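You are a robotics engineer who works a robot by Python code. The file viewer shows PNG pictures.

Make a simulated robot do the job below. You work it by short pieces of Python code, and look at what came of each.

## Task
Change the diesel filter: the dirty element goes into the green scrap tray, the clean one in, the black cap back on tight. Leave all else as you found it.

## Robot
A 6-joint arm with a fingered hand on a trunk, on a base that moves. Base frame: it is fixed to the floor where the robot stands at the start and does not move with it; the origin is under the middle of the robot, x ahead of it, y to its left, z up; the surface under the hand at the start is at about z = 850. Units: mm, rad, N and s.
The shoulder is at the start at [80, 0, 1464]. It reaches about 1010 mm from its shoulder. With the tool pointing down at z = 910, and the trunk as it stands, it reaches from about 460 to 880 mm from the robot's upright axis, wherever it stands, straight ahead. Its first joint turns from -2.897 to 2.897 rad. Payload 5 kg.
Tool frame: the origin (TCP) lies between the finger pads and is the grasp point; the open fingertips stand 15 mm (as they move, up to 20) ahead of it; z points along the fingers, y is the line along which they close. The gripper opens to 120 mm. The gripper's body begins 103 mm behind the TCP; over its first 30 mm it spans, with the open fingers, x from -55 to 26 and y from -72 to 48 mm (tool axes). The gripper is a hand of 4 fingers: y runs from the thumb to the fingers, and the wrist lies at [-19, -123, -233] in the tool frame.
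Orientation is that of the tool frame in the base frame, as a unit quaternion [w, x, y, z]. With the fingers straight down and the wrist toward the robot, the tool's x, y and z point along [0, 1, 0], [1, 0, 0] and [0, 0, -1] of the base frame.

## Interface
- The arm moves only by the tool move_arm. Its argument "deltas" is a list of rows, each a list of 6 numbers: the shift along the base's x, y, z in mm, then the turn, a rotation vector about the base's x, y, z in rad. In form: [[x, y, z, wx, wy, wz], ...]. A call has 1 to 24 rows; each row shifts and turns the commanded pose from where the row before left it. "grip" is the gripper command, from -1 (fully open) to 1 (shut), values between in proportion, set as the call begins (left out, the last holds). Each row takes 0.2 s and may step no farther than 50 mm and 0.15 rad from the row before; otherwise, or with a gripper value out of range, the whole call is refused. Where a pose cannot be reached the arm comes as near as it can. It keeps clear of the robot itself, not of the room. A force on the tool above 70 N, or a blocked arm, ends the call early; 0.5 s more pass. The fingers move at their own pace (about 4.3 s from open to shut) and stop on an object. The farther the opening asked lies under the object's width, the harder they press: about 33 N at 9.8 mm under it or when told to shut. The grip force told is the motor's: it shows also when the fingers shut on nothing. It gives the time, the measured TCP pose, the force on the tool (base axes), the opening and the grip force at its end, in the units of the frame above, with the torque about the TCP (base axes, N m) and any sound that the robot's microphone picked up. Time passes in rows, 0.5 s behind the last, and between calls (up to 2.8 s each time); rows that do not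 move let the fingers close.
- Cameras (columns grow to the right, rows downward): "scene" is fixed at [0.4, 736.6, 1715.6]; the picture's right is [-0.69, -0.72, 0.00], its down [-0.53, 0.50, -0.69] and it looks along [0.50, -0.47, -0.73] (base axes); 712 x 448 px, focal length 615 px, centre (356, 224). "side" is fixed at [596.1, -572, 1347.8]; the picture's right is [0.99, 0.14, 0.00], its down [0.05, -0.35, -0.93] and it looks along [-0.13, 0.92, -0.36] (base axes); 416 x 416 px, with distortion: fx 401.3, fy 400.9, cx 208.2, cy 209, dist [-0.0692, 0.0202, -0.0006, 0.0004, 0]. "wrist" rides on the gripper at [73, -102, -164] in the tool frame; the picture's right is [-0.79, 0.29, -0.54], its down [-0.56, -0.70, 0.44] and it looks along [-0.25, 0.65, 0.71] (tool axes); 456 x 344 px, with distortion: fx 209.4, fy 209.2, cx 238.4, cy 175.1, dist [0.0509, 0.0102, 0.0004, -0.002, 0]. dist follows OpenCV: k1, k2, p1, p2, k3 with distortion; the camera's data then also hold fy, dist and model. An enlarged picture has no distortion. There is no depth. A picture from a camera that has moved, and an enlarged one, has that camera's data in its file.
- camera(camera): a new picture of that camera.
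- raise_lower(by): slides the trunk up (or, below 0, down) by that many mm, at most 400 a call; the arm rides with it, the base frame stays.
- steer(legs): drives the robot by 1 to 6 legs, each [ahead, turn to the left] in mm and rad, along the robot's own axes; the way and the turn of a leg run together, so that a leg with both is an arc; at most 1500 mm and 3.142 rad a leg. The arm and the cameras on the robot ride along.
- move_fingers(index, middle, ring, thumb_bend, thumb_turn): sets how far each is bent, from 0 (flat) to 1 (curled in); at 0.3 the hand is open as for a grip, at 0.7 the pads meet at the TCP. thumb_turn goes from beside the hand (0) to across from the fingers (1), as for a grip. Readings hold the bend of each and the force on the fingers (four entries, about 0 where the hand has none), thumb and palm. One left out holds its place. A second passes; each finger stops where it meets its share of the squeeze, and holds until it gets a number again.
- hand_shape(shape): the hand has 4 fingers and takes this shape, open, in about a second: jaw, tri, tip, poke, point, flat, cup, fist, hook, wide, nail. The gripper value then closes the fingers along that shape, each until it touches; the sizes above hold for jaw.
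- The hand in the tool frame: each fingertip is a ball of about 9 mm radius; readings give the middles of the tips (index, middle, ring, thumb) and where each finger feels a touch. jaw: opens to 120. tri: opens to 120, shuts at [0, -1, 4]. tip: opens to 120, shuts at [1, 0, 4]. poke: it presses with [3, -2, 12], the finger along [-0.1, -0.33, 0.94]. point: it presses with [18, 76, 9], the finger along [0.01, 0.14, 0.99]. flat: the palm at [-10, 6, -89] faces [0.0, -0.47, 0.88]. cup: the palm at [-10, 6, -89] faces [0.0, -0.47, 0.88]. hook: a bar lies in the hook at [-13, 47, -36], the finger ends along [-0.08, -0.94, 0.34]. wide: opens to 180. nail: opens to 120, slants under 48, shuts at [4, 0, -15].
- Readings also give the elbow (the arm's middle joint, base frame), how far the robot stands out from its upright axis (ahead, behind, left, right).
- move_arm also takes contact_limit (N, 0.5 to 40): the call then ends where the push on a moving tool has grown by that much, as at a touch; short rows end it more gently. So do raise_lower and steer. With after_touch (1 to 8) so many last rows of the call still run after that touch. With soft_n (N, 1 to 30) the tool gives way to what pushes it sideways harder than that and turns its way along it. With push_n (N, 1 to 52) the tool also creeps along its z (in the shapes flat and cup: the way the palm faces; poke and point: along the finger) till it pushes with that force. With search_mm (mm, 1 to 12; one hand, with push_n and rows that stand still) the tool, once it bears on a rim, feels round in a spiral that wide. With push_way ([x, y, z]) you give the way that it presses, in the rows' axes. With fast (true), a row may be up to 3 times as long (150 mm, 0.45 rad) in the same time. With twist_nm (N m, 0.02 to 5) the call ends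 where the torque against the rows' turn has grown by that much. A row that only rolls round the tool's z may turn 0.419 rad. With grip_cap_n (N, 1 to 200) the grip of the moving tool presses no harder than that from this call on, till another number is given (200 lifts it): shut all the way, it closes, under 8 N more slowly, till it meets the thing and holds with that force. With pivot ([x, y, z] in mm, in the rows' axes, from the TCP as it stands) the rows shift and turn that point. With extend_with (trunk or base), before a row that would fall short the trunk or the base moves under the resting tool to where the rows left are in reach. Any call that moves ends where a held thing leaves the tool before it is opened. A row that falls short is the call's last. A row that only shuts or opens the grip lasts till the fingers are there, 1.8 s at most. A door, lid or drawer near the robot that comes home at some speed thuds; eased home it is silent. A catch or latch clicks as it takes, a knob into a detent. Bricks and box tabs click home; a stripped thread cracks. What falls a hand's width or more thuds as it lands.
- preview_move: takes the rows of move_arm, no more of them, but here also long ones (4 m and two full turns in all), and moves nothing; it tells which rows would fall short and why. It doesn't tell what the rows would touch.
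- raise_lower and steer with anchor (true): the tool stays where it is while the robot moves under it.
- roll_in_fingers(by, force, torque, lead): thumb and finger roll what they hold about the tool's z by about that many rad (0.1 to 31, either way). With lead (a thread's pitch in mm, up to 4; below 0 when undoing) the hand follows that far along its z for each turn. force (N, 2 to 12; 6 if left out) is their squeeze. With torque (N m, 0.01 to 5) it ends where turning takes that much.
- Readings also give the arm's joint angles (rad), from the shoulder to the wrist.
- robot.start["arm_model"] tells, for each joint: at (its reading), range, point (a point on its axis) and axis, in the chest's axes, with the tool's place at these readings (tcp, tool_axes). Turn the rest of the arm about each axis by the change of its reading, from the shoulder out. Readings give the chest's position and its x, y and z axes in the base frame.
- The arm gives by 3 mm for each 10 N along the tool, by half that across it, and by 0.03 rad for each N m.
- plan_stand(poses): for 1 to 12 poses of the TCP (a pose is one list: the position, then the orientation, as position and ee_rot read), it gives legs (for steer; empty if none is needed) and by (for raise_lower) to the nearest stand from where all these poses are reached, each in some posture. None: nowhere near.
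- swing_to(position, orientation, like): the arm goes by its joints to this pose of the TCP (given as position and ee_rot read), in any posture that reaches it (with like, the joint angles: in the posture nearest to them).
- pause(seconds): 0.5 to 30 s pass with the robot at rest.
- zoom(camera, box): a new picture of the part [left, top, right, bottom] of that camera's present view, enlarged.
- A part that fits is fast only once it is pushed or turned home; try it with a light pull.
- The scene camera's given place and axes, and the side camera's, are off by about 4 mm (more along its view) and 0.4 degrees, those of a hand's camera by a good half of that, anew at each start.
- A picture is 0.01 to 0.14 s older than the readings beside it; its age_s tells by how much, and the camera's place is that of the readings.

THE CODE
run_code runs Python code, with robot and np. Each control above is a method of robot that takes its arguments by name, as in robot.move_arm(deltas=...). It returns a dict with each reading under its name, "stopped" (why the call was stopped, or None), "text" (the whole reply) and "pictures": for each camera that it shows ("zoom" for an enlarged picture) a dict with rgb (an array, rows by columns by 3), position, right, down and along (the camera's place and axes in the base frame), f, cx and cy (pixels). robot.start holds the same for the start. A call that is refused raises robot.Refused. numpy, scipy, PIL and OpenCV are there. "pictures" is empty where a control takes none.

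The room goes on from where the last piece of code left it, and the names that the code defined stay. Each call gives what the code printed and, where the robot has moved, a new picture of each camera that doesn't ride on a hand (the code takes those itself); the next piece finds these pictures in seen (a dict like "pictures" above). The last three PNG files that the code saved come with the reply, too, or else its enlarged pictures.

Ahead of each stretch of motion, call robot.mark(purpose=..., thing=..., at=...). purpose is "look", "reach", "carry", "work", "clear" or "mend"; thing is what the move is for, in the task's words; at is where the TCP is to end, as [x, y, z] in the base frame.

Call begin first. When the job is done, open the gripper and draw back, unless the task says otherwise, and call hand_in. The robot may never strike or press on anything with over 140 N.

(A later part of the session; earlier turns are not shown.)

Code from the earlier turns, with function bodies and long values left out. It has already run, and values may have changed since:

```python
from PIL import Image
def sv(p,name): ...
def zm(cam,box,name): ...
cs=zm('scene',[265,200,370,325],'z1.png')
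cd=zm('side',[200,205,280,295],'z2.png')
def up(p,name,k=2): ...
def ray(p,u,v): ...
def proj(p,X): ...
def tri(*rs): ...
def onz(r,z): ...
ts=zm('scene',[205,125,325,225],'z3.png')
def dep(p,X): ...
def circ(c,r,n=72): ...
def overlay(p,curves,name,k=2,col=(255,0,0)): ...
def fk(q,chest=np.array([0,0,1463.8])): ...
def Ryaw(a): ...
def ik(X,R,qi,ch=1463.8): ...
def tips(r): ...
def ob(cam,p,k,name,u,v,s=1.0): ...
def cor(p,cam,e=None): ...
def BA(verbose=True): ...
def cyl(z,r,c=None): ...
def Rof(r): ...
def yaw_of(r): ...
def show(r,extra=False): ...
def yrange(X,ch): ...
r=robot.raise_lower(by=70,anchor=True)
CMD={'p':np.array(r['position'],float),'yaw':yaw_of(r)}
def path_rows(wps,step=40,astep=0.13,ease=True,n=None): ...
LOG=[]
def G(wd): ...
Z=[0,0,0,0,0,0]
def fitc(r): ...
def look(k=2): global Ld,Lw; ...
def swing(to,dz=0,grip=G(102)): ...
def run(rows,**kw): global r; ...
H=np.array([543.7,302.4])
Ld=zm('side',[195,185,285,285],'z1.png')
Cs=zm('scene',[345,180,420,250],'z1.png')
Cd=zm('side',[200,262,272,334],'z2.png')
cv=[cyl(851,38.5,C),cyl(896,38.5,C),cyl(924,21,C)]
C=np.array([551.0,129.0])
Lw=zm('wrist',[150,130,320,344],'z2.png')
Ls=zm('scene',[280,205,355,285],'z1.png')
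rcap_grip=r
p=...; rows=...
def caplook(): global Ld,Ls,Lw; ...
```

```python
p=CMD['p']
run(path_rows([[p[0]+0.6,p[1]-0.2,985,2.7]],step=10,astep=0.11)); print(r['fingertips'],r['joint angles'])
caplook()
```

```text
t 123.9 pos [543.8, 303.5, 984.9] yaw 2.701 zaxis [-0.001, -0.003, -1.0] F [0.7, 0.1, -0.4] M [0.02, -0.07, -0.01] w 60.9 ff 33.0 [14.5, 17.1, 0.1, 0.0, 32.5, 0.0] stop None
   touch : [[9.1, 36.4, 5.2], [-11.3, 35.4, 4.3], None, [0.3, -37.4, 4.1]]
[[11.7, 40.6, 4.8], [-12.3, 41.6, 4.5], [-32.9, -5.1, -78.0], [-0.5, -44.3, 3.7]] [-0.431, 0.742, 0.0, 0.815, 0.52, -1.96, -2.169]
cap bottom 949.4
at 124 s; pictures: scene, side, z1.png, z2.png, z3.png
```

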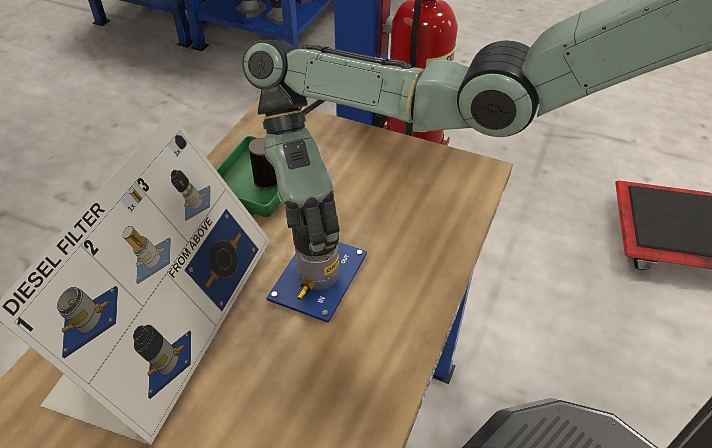

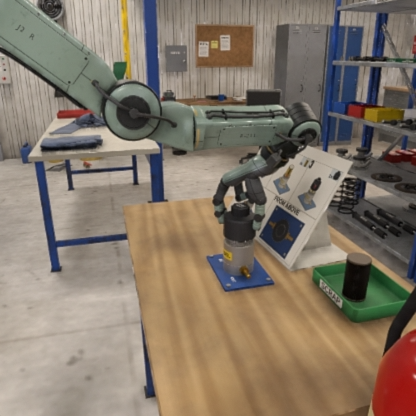

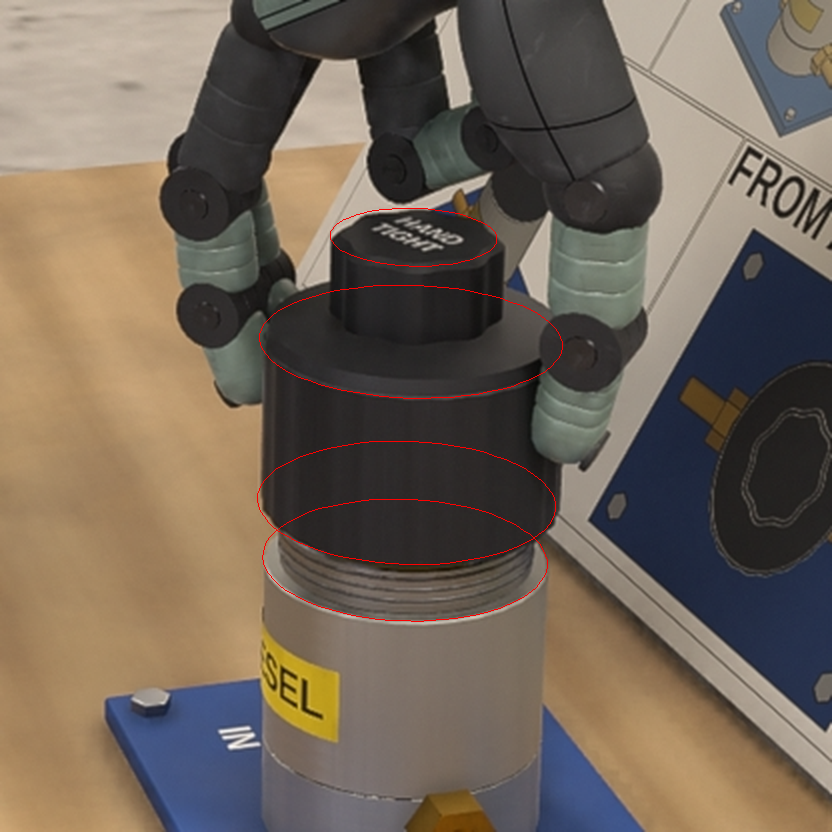

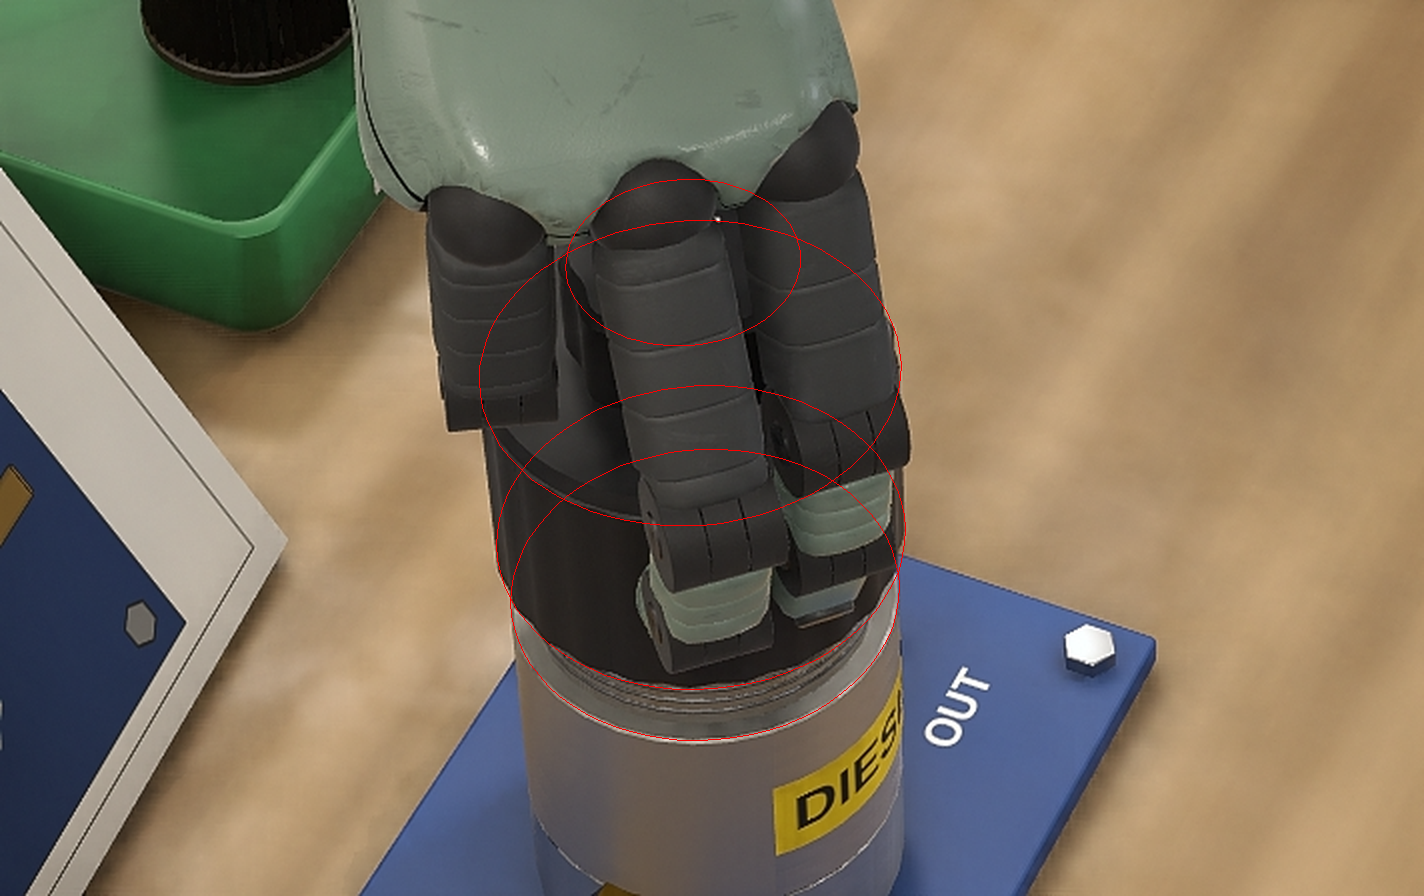

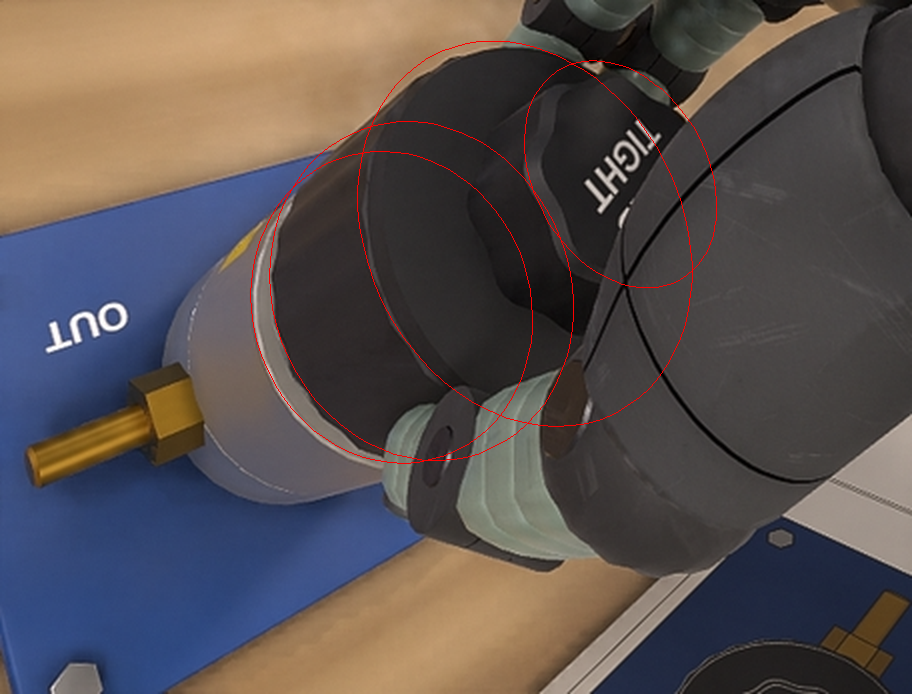

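```python
run([[-0.8,0,-2,0,0,0]]+[[0,0,-1.5,0,0,0]]*8,contact_limit=6); print(r['fingertips'],CMD)
caplook()
```

```text
t 125.8 pos [544.4, 304.0, 977.5] yaw 2.700 zaxis [0.001, -0.002, -1.0] F [0.2, 0.1, 0.5] M [0.01, -0.01, 0.01] w 60.8 ff 32.6 [14.4, 17.4, 0.1, 0.0, 32.9, 0.0] stop stopped in row 7: the force on the tool changed by as much as was asked; the commanded pose now lies on the row's line, as far along as the tool got
   touch : [[9.4, 36.5, 4.8], [-11.0, 35.3, 3.4], None, [-1.3, -38.1, 3.8]]
[[11.7, 40.6, 4.8], [-12.3, 41.6, 4.5], [-32.9, -5.1, -78.0], [-0.5, -44.3, 3.7]] {'p': array([543.5 , 302.2 , 977.51]), 'yaw': 2.7}
cap bottom 942.0
at 126 s; pictures: scene, side, z1.png, z2.png, z3.png
```

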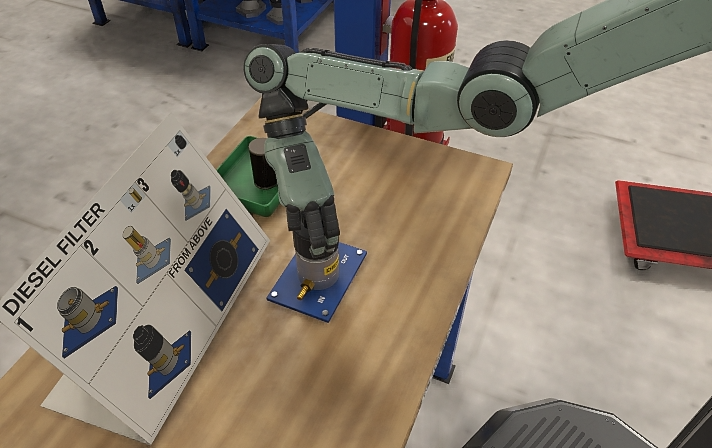

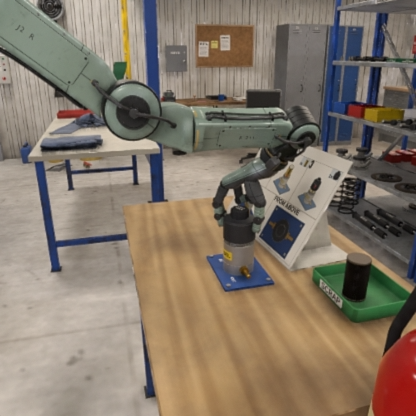

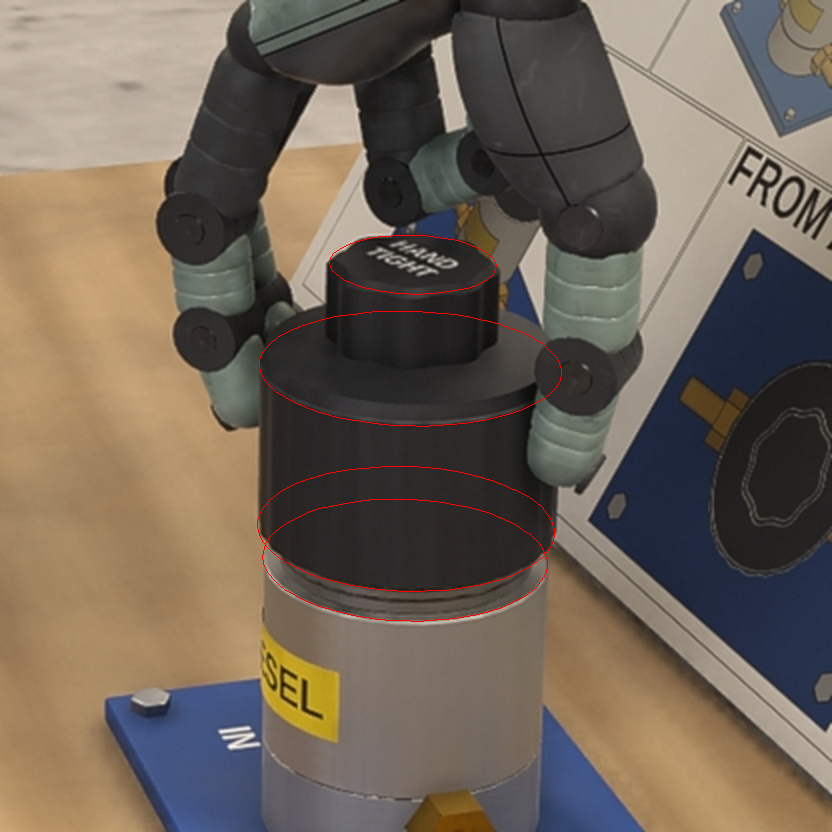

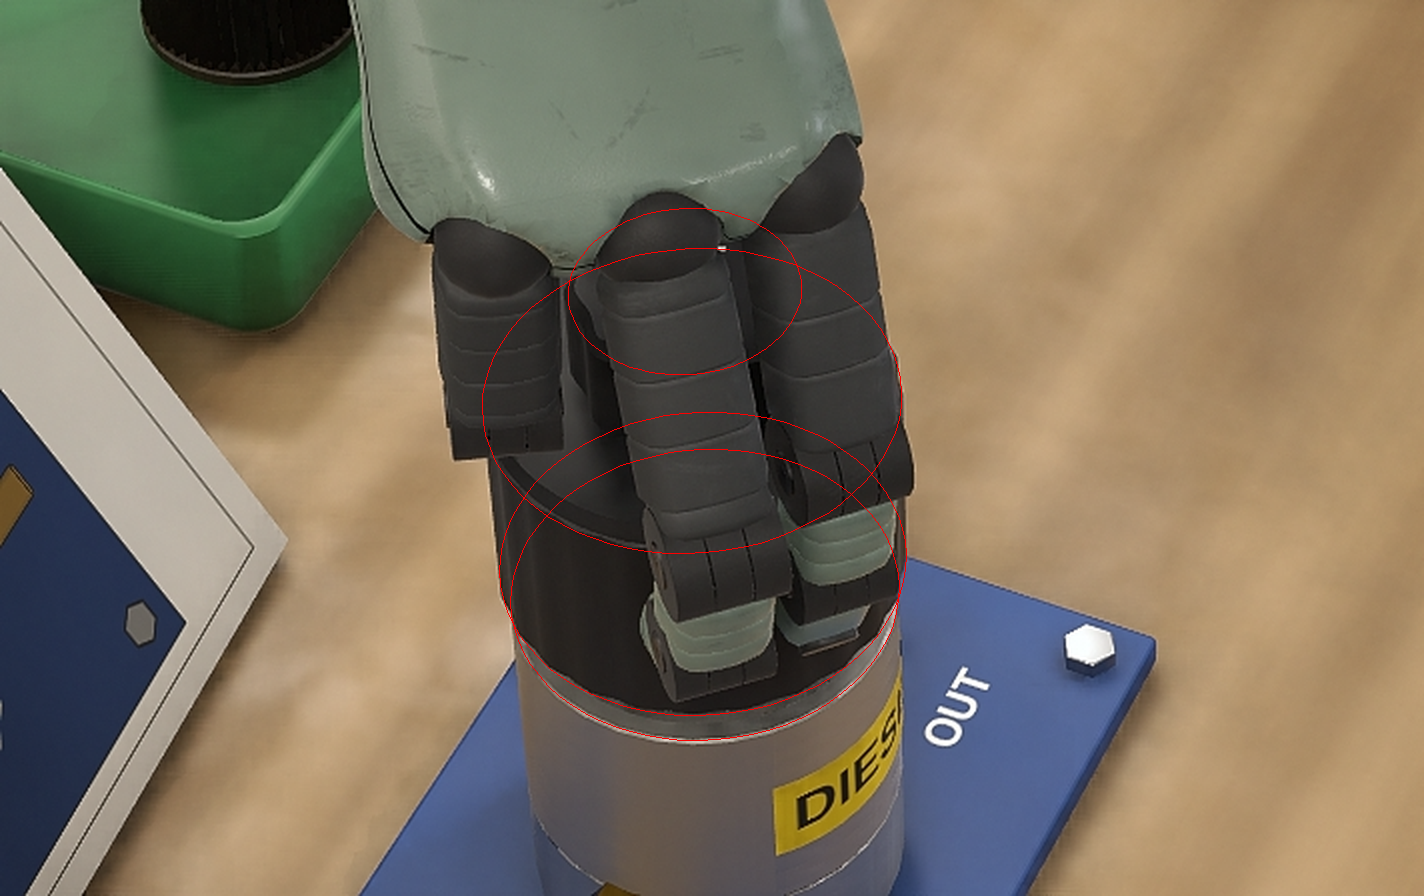

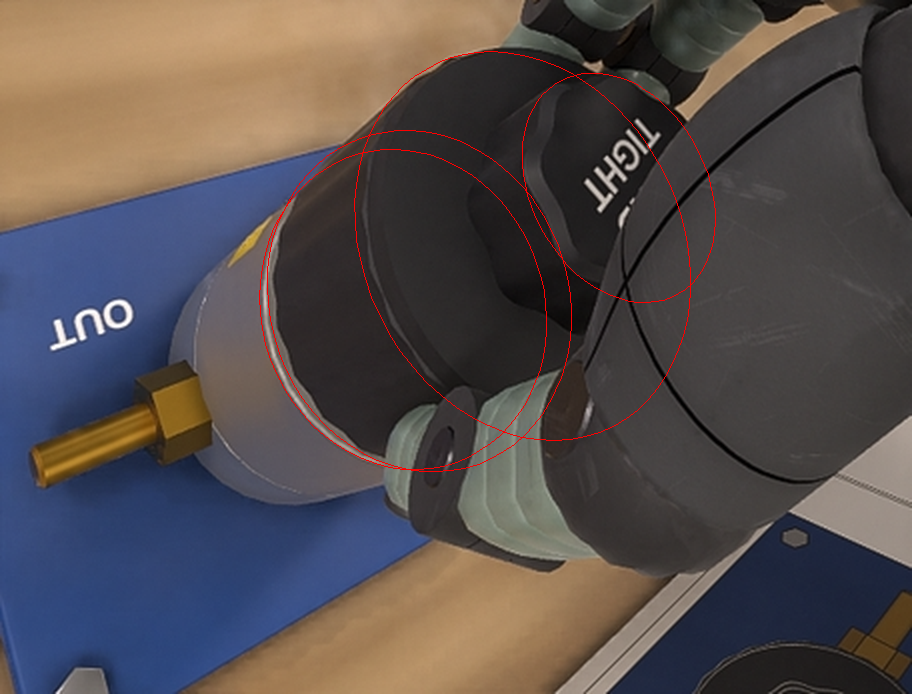

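```python
robot.mark(purpose='work',thing='black cap',at=[543.5,302.2,974])
def screw(to,pre=0,twist=0.5,step=0.145):
    n=int(np.ceil(abs(to-CMD['yaw'])/step)); da=(to-CMD['yaw'])/n
    return run([[0,0,0.48*da-(pre/3 if i<3 else 0),0,0,da] for i in range(n)],twist_nm=twist)
screw(1.2,pre=1.5)
if not r['stopped'] and np.linalg.norm(r['contact_force'])<20: screw(-1.2)
print(CMD,r['fingertips']); caplook()
```

```text
t 128.4 pos [544.2, 303.7, 977.4] yaw 1.197 zaxis [-0.006, 0.003, -1.0] F [2.4, -3.9, -0.2] M [-0.07, -0.02, 0.04] w 60.7 ff 33.0 [14.5, 17.1, 0.1, 0.1, 34.1, 0.0] stop None
   touch : [[8.2, 35.5, 5.0], [-11.6, 35.9, 3.6], None, [-0.9, -38.2, 4.0]]
t 132.1 pos [544.5, 301.2, 975.0] yaw -1.197 zaxis [0.008, 0.001, -1.0] F [-0.7, -7.3, 6.8] M [-0.05, 0.02, 0.05] w 60.5 ff 33.1 [16.9, 20.6, 0.0, 0.1, 31.6, 0.0] stop None
   touch : [[8.0, 37.3, 5.2], [-11.8, 36.2, 3.8], None, [-0.6, -37.2, 3.1]]
{'p': array([543.5 , 302.2 , 974.14]), 'yaw': -1.1999999999999997} [[11.0, 42.2, 5.4], [-12.3, 41.6, 4.5], [-32.9, -5.1, -78.0], [-1.0, -44.7, 2.7]]
cap bottom 939.5
at 132 s; pictures: scene, side, z1.png, z2.png, z3.png
```

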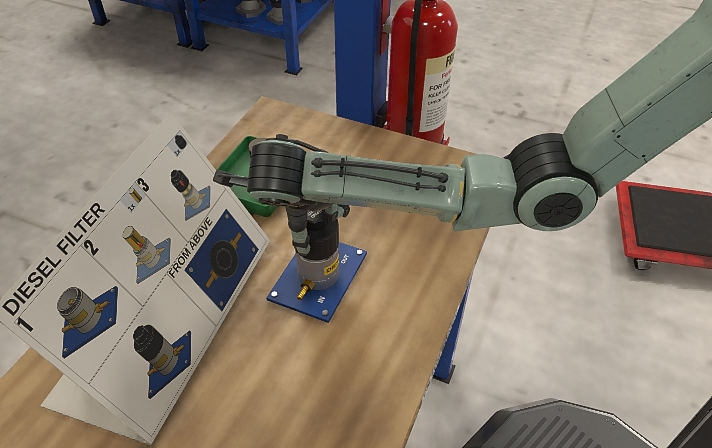

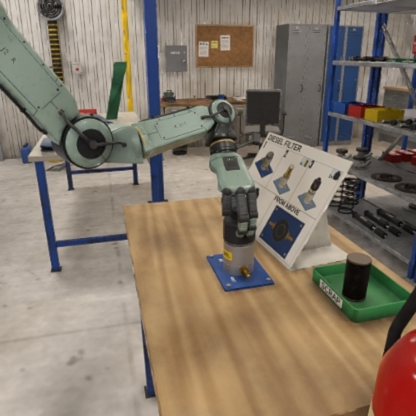

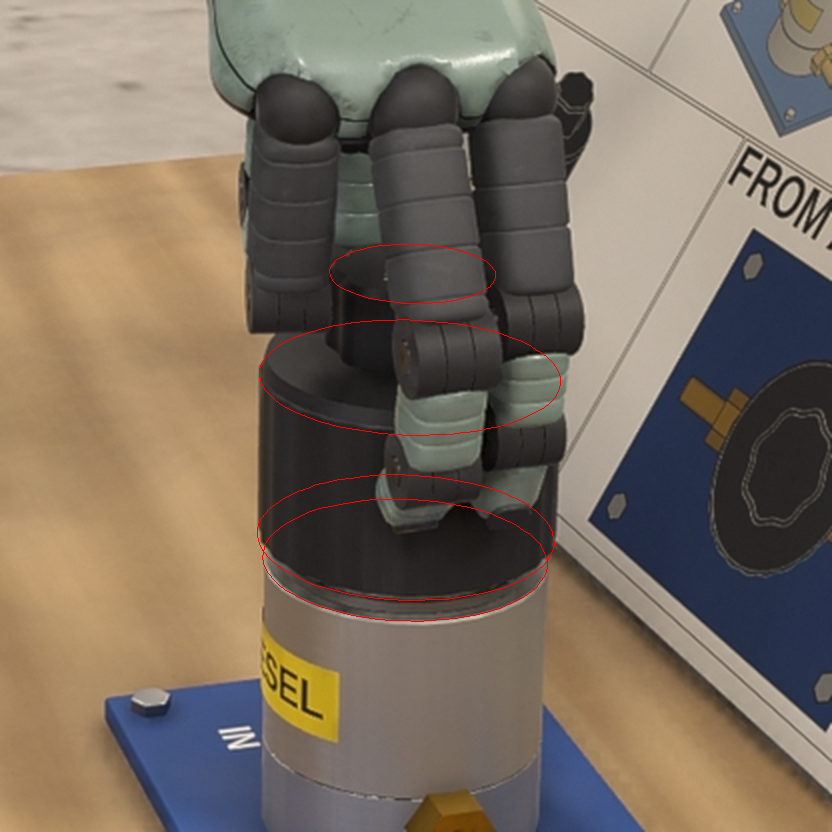

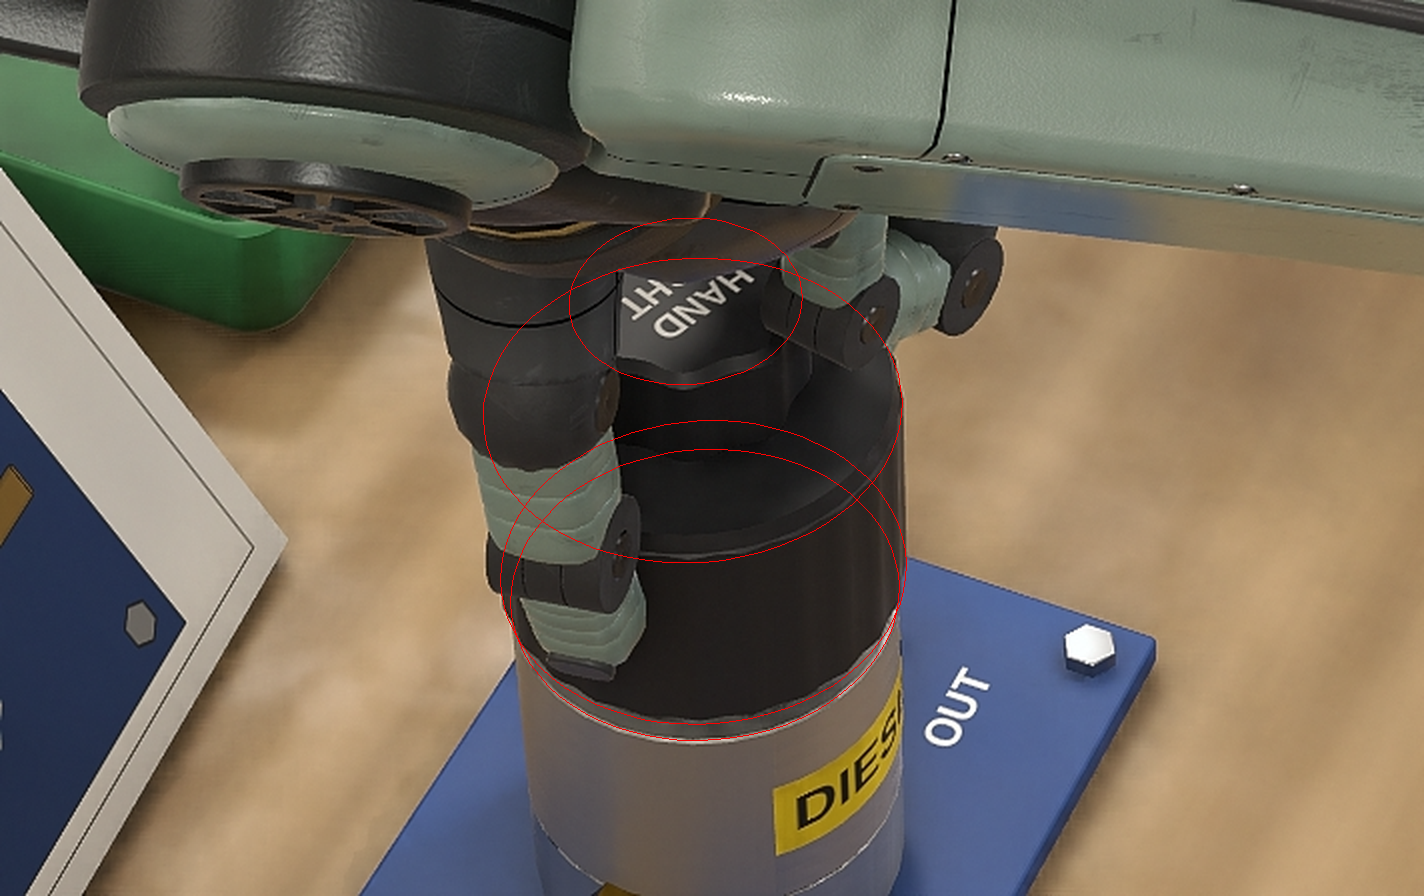

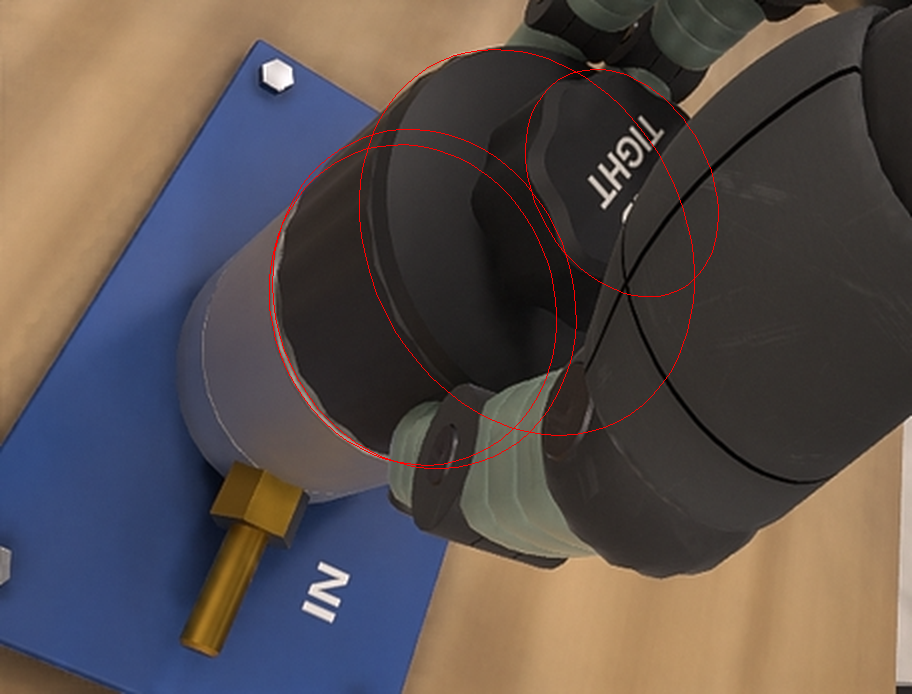

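```python
TOT=3.9
def stroke(to=-1.25,frm=2.85,dy=0,dz=0):
    global TOT
    swing(frm,dz=dz)
    if r['stopped']: return False
    run([Z],grip=1)
    if r['finger_force']<25: run([Z,Z])
    d=to-CMD['yaw']; n=19; y0=CMD['yaw']
    run([[0,dy,-0.7,0,0,-0.08],[0,0,-0.4,0,0,-0.145]]+[[0,0,0,0,0,(d+0.45)/n]]*n+[[0,0,-0.45,0,0,-0.145],[0,0,-0.4,0,0,-0.08]],twist_nm=0.5)
    TOT+=y0-CMD['yaw']; print('total',TOT,CMD)
    return not r['stopped']
robot.mark(purpose='work',thing='black cap',at=[543.5,302,972])
ok=stroke(dy=-0.4,dz=1.5)
if ok and np.linalg.norm(r['contact_force'])<18: ok=stroke()
look()
```

```text
t 138.4 pos [544.0, 303.8, 974.8] yaw 2.858 zaxis [-0.008, 0.004, -1.0] F [-0.6, 0.2, 0.1] M [-0.03, -0.01, 0.0] w 102.3 ff 0.0 [0.1, 0.0, 0.1, 0.0, 0.0, 0.0] stop None
t 140.9 pos [544.0, 303.1, 974.7] yaw 2.852 zaxis [-0.003, -0.002, -1.0] F [0.4, -0.3, -0.4] M [-0.02, -0.13, -0.02] w 62.0 ff 33.1 [17.2, 13.5, 0.0, 0.0, 32.8, 0.0] stop None
   mean force : [0.11, 0.29, 0.12]
   touch : [[11.0, 35.8, 5.4], [-10.0, 34.6, 4.1], None, [-0.5, -36.6, 4.5]]
t 145.9 pos [541.5, 300.2, 971.9] yaw -1.251 zaxis [-0.002, 0.002, -1.0] F [-2.3, -3.7, 0.1] M [0.01, 0.04, 0.06] w 59.4 ff 33.1 [18.0, 15.0, 0.0, 0.0, 30.5, 0.0] stop None
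   touch : [[10.7, 36.3, 4.6], [-8.8, 35.4, 3.4], None, [1.1, -37.3, 3.7]]
total 8.0 {'p': array([543.5 , 301.8 , 973.69]), 'yaw': -1.2499999999999996}
t 151.5 pos [542.9, 303.7, 973.0] yaw 2.855 zaxis [0.0, 0.0, -1.0] F [-0.3, 0.8, 0.7] M [0.02, -0.06, -0.01] w 103.2 ff 0.0 [0.0, 0.0, 0.1, 0.1, 0.0, 0.0] stop None
t 153.8 pos [543.1, 303.6, 972.8] yaw 2.851 zaxis [0.002, -0.003, -1.0] F [1.0, 0.9, -0.1] M [-0.05, -0.02, -0.08] w 62.0 ff 32.8 [16.3, 15.4, 0.0, 0.0, 31.8, 0.1] stop None
   mean force : [-0.09, 0.2, 0.15]
   touch : [[10.9, 33.6, 5.3], [-8.3, 34.4, 5.6], None, [0.5, -38.6, 3.5]]
t 158.8 pos [541.9, 300.0, 970.6] yaw -1.251 zaxis [0.003, -0.004, -1.0] F [-0.8, -5.8, 4.1] M [0.14, 0.07, 0.07] w 59.3 ff 33.2 [19.4, 16.6, 0.1, 0.1, 30.5, 0.0] stop None
   touch : [[11.5, 34.4, 4.7], [-8.9, 34.1, 5.2], None, [2.2, -38.0, 3.5]]
total 12.099999999999998 {'p': array([543.5 , 301.8 , 971.74]), 'yaw': -1.2500000000000004}
at 159 s; pictures: scene, side, z1.png, z2.png
```

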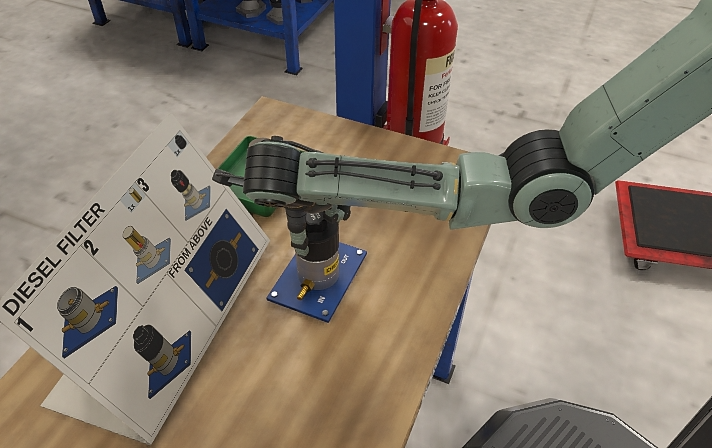

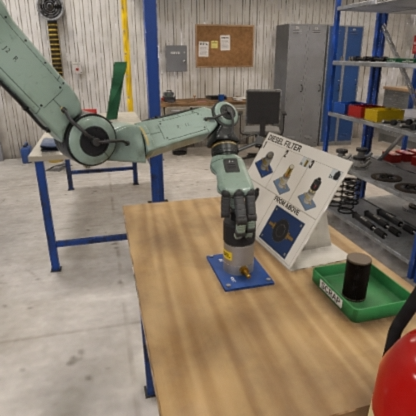

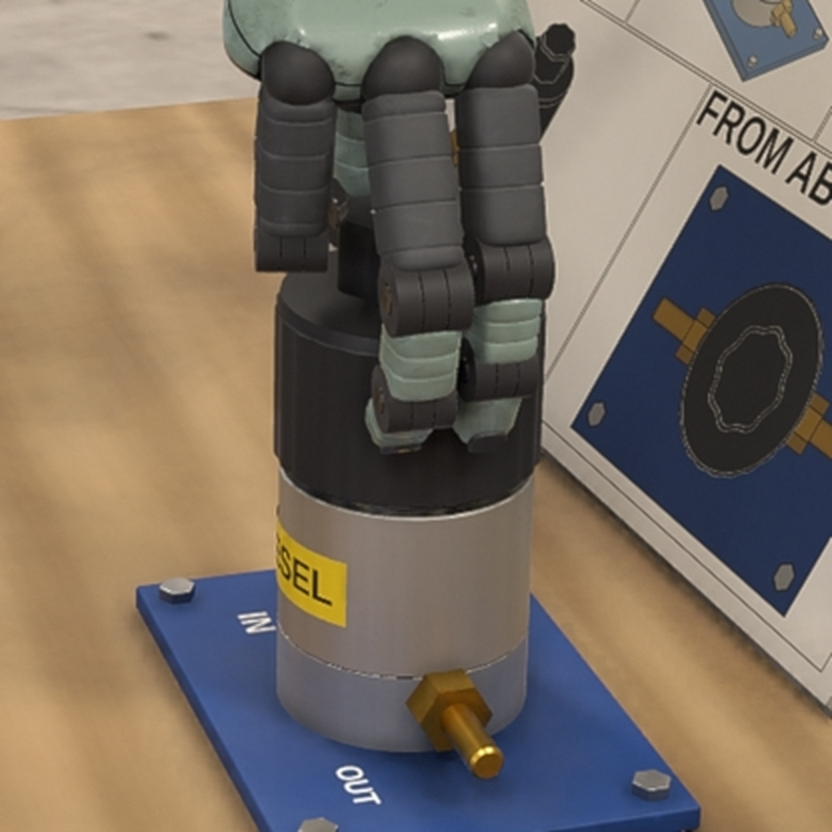

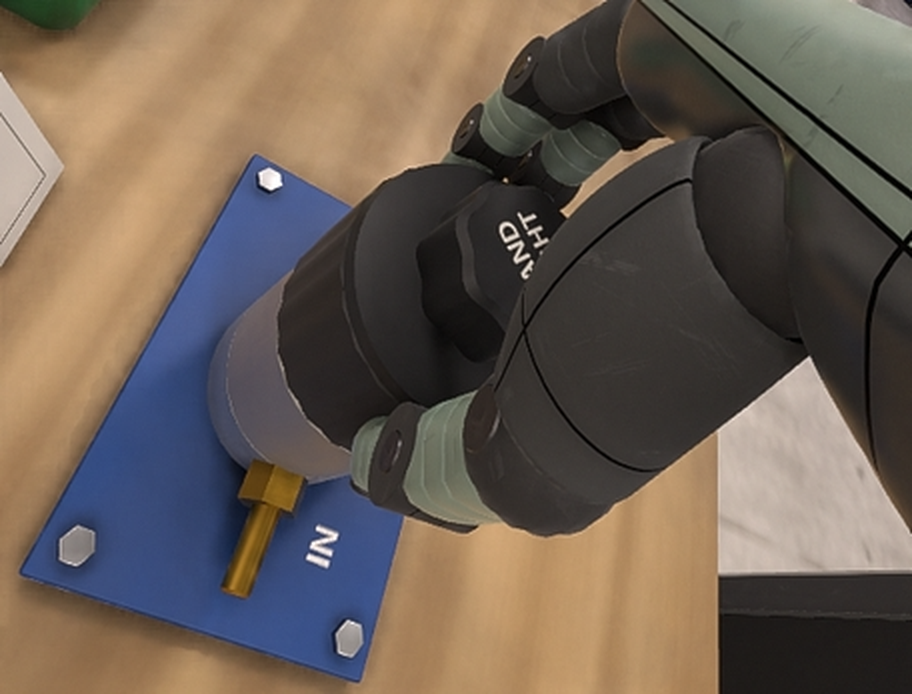

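```python
robot.mark(purpose='work',thing='black cap',at=[543.5,302,969])
ok=stroke(dz=0.5)
if ok:
    swing(2.85,dz=0.5); run([Z],grip=1); y0=CMD['yaw']
    screw(0.75,twist=0.5)
    if not r['stopped']: screw(-0.65,twist=0.6,step=0.06)
    print('total',TOT+y0-CMD['yaw'],CMD, r['text'])
look()
```

```text
t 164.9 pos [542.6, 303.8, 972.0] yaw 2.852 zaxis [0.002, 0.004, -1.0] F [-0.3, 0.1, -0.4] M [0.0, 0.01, 0.0] w 104.3 ff 0.2 [0.0, 0.0, 0.1, 0.0, 0.0, 0.1] stop None
t 167.4 pos [544.3, 303.6, 970.9] yaw 2.853 zaxis [0.001, -0.002, -1.0] F [-0.3, 0.8, -0.1] M [-0.03, -0.05, -0.02] w 61.9 ff 32.8 [16.2, 16.5, 0.0, 0.0, 31.2, 0.1] stop None
   mean force : [-0.24, 0.2, 0.08]
   touch : [[9.9, 33.9, 4.8], [-10.2, 34.3, 4.5], None, [0.8, -39.5, 3.9]]
t 172.3 pos [543.6, 299.4, 969.4] yaw -1.247 zaxis [0.006, 0.001, -1.0] F [0.2, -3.1, 0.2] M [0.04, 0.02, 0.04] w 59.8 ff 33.3 [16.9, 17.1, 0.0, 0.0, 31.0, 0.0] stop None
   touch : [[9.9, 34.2, 4.3], [-9.8, 34.1, 4.9], None, [0.5, -39.8, 3.2]]
total 16.2 {'p': array([543.5 , 301.8 , 970.29]), 'yaw': -1.2499999999999996}
t 177.5 pos [544.1, 303.4, 970.2] yaw 2.848 zaxis [0.002, 0.001, -1.0] F [-1.0, 0.2, -0.1] M [0.02, 0.0, -0.03] w 104.4 ff 0.1 [0.1, 0.0, 0.0, 0.0, 0.0, 0.1] stop None
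t 180.0 pos [543.2, 302.9, 969.9] yaw 2.842 zaxis [0.004, -0.002, -1.0] F [-0.1, -0.3, 0.1] M [0.0, -0.05, 0.01] w 62.5 ff 33.0 [15.0, 15.7, 0.0, 0.0, 30.5, 0.1] stop None
   mean force : [-0.32, 0.11, -0.09]
   touch : [[10.0, 35.1, 4.1], [-11.1, 34.0, 4.0], None, [-0.4, -38.9, 4.7]]
t 183.5 pos [545.8, 303.7, 969.2] yaw 0.743 zaxis [0.003, 0.001, -1.0] F [4.3, -1.0, 1.5] M [-0.14, 0.1, 0.04] w 59.5 ff 33.2 [16.4, 17.9, 0.1, 0.0, 31.7, 0.1] stop None
   touch : [[9.8, 33.8, 5.3], [-10.1, 34.5, 4.3], None, [-2.0, -38.4, 4.2]]
t 187.1 pos [546.1, 303.8, 968.9] yaw 0.180 zaxis [0.001, 0.004, -1.0] F [0.9, -2.1, 0.2] M [-0.06, 0.07, 0.67] w 59.6 ff 32.8 [16.6, 16.5, 0.1, 0.0, 30.0, 0.1] stop stopped in row 12: the torque grew by the amount asked; the commanded pose is now the measured one
   touch : [[10.3, 34.0, 4.9], [-10.9, 35.1, 4.4], None, [-3.1, -38.8, 2.5]]
total 18.870499999999996 {'p': array([543.5 , 301.8 , 969.51]), 'yaw': 0.1795} clock: 187.1
position: [546.1, 303.8, 968.9]
ee_rot: [-0.001, 0.641, 0.768, 0.002]
contact_force: [0.9, -2.1, 0.2]
moment: [-0.06, 0.07, 0.67]
gripper_width: 59.6
finger_force: 32.8
shape: tri
bend: [0.5, 0.49, 1.0, 0.51, 1.0]
finger forces: [16.6, 16.5, 0.1, 0.0, 30.0, 0.1]
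fingertips: [[11.1, 39.1, 5.1], [-11.9, 39.8, 3.5], [-32.8, -4.8, -78.2], [-2.2, -45.5, 2.7]]
touch: [[10.3, 34.0, 4.9], [-10.9, 35.1, 4.4], -, [-3.1, -38.8, 2.5]]
joint angles: [-0.644, 0.148, 0.0, 1.724, -0.283, -1.288, 0.463]
elbow: [161.7, 60.0, 1136.9]
joints allow a turn about the tool's z of: [1.571, -3.142]
trunk travel left (down, up): [-814.0, 26.0]
robot x, y, heading: [-1.8, -5.4, 0.005]
stands out: [629.0, 296.0, 370.0, 338.0]
chest position: [-0.1, -0.9, 1532.4]
chest axes: [[1.0, 0.0, -0.0002], [0.0, 1.0, 0.0004], [0.0002, -0.0004, 1.0]]
stopped in row 12: the torque grew by the amount asked; the commanded pose is now the measured one
at 187 s; pictures: scene, side, z1.png, z2.png
```

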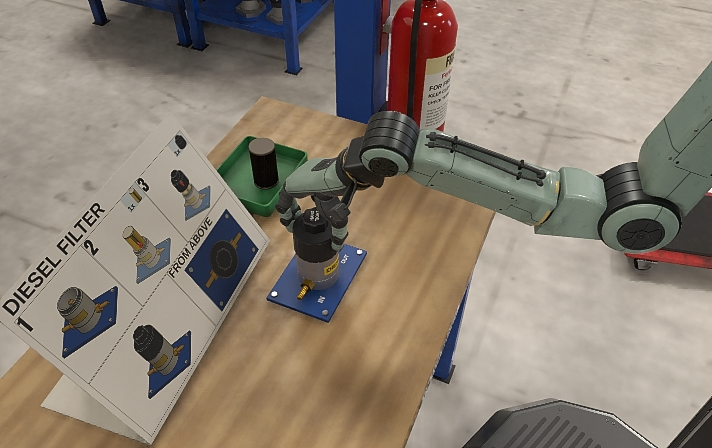

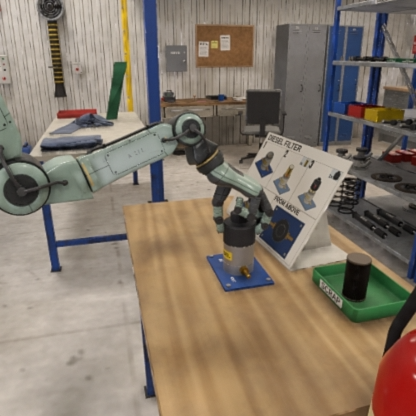

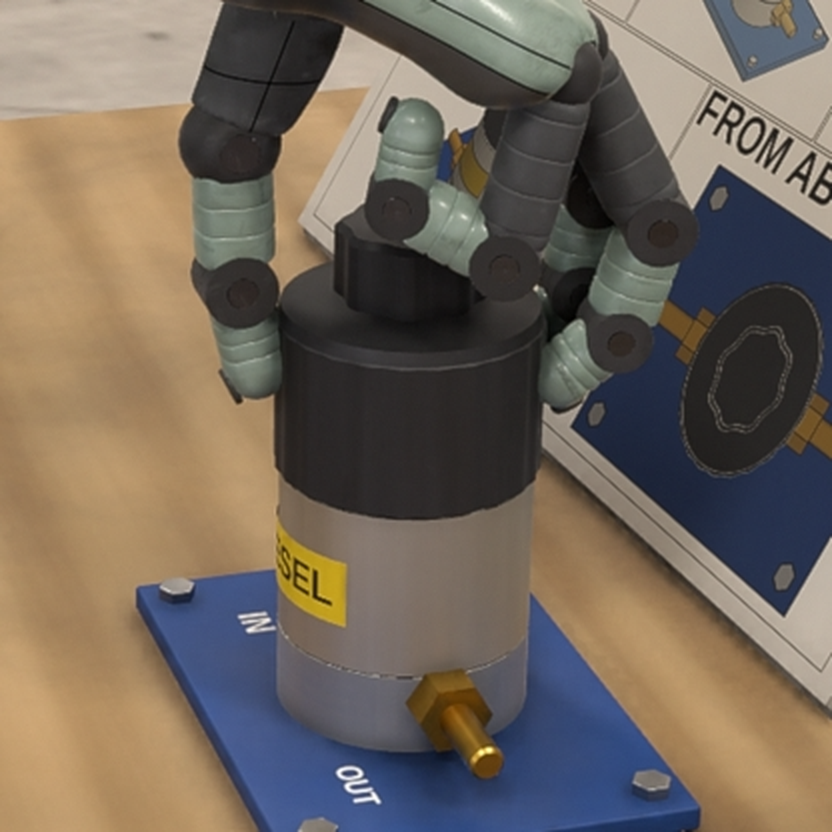

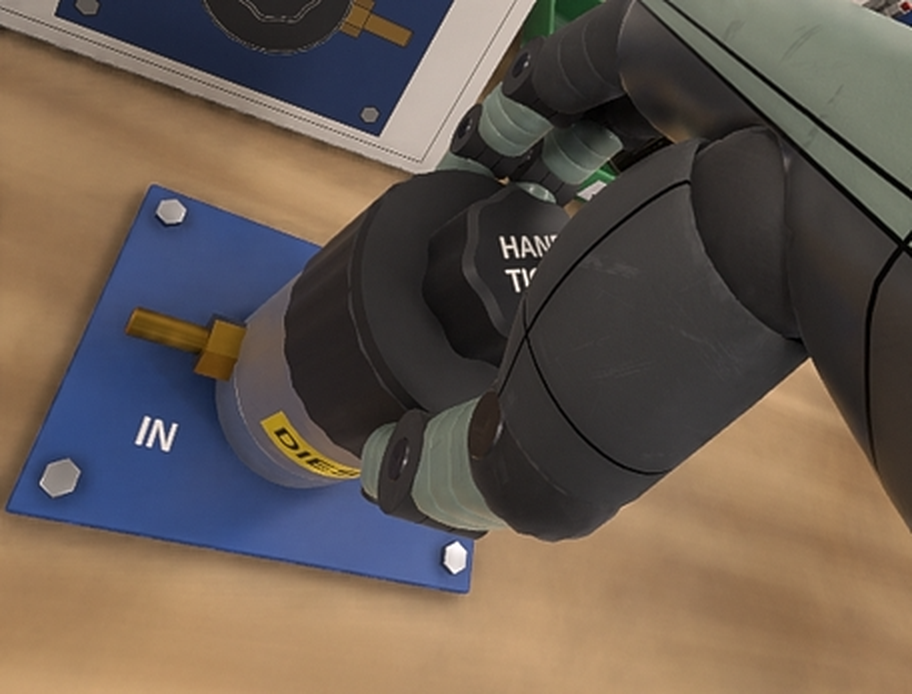

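```python
A0=zm('scene',[285,195,345,245],'z1.png')
robot.mark(purpose='work',thing='black cap',at=[546,304,969])
run([[0,0,0,0,0,-0.02]]*22,twist_nm=0.55); print(r['text'])
A1=zm('scene',[285,195,345,245],'z2.png')
```

```text
t 188.6 pos [545.9, 303.0, 969.2] yaw 0.161 zaxis [-0.003, 0.003, -1.0] F [0.0, -1.6, -0.1] M [-0.04, 0.1, 1.06] w 58.4 ff 33.0 [17.6, 16.9, 0.0, 0.1, 29.4, 0.0] stop stopped in row 4: the torque grew by the amount asked; the commanded pose is now the measured one
   touch : [[9.4, 34.1, 4.8], [-10.5, 33.3, 3.3], None, [-2.3, -38.8, 4.0]]
clock: 188.6
position: [545.9, 303.0, 969.2]
ee_rot: [-0.002, 0.648, 0.762, 0.0]
contact_force: [0.0, -1.6, -0.1]
moment: [-0.04, 0.1, 1.06]
gripper_width: 58.4
finger_force: 33.0
shape: tri
bend: [0.5, 0.5, 1.0, 0.52, 1.0]
finger forces: [17.6, 16.9, 0.0, 0.1, 29.4, 0.0]
fingertips: [[11.1, 39.1, 5.1], [-12.0, 40.3, 4.7], [-32.8, -4.8, -78.2], [-1.3, -44.7, 3.9]]
touch: [[9.4, 34.1, 4.8], [-10.5, 33.3, 3.3], -, [-2.3, -38.8, 4.0]]
joint angles: [-0.649, 0.152, 0.0, 1.719, -0.295, -1.297, 0.485]
elbow: [159.7, 58.1, 1137.1]
joints allow a turn about the tool's z of: [1.571, -3.142]
trunk travel left (down, up): [-814.0, 26.0]
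robot x, y, heading: [-1.8, -5.4, 0.005]
stands out: [629.0, 296.0, 373.0, 338.0]
chest position: [0.0, -1.1, 1532.4]
chest axes: [[1.0, -0.0001, -0.0003], [0.0001, 1.0, 0.0005], [0.0003, -0.0005, 1.0]]
stopped in row 4: the torque grew by the amount asked; the commanded pose is now the measured one
at 189 s; pictures: scene, side, z1.png, z2.png
```

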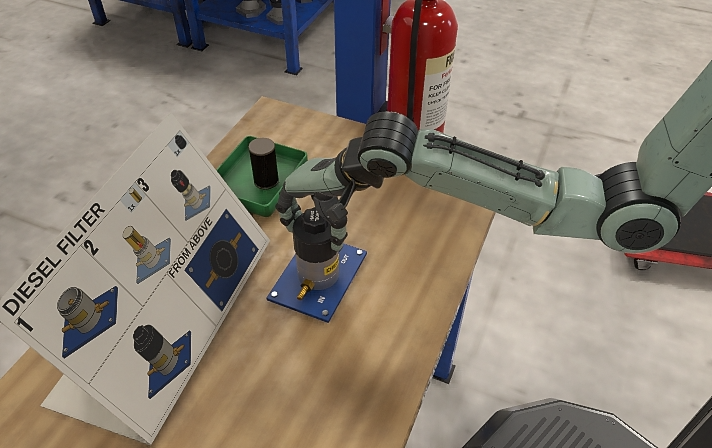

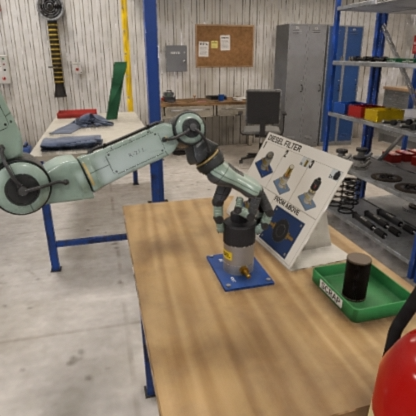

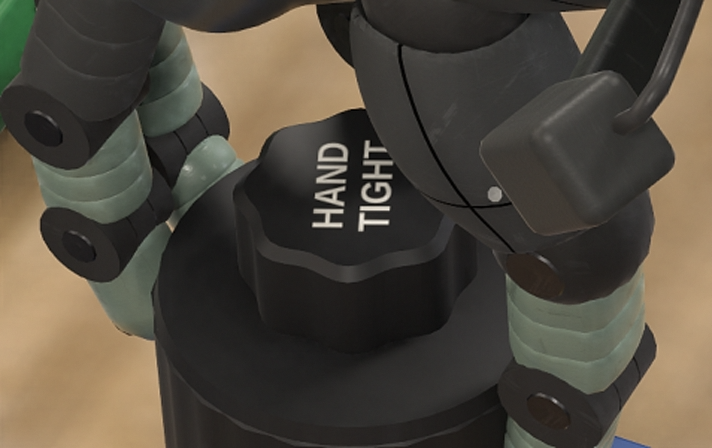

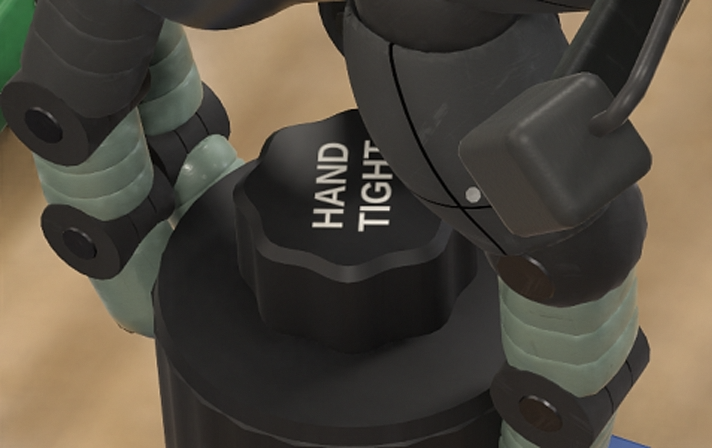

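```python
CMD['p']=np.array(r['position'],float); CMD['yaw']=yaw_of(r)
robot.mark(purpose='clear',thing='black cap',at=[545,215,1110])
run([Z],grip=G(104))
p=CMD['p']; rows=path_rows([[p[0],p[1],1035,CMD['yaw']],[545,215,1110,0.2]],step=28)
print(robot.preview_move(deltas=rows)['text'])
run(rows,grip=-1)
F1=zm('side',[200,205,280,295],'z1.png'); F2=zm('scene',[265,200,370,325],'z2.png'); F3=zm('scene',[205,125,325,225],'z3.png')
Image.fromarray(np.hstack([cd['rgb'],F1['rgb']]).astype(np.uint8)).resize((1664,832),Image.LANCZOS).save('z1.png')
Image.fromarray(np.hstack([cs['rgb'],F2['rgb']]).astype(np.uint8)).save('z2.png')
Image.fromarray(np.hstack([ts['rgb'],F3['rgb']]).astype(np.uint8)).save('z3.png')
print({k for x in LOG for k in x if k not in robot.start})
```

```text
t 190.3 pos [545.2, 303.9, 968.7] yaw 0.127 zaxis [0.001, 0.002, -1.0] F [0.1, -0.8, -1.1] M [-0.03, 0.04, 0.02] w 104.2 ff 0.0 [0.0, 0.0, 0.1, 0.1, 0.0, 0.0] stop None
   mean force : [0.37, -0.42, -0.32]
every row is in reach
fingertips at the last pose, as now bent (base frame): [[602.0, 237.0, 1105.0], [606.0, 214.0, 1104.0], [541.0, 181.0, 1175.0], [482.0, 205.0, 1106.0]]
t 192.4 pos [543.1, 215.0, 1110.0] yaw 0.163 zaxis [0.004, 0.002, -1.0] F [-0.3, 0.0, -0.3] M [0.0, -0.03, 0.0] w 113.6 ff 0.1 [0.1, 0.0, 0.0, 0.0, 0.0, 0.1] stop None
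{'stopped in row 20', 'stopped in row 7', 'stopped in row 9', 'stopped in row 12', 'stopped in row 8', 'touch', 'mean force', 'stopped in row 4', 'stopped in row 3', "joints allow a turn about the tool's z of"}
at 193 s; pictures: scene, side, z1.png, z2.png, z3.png
```

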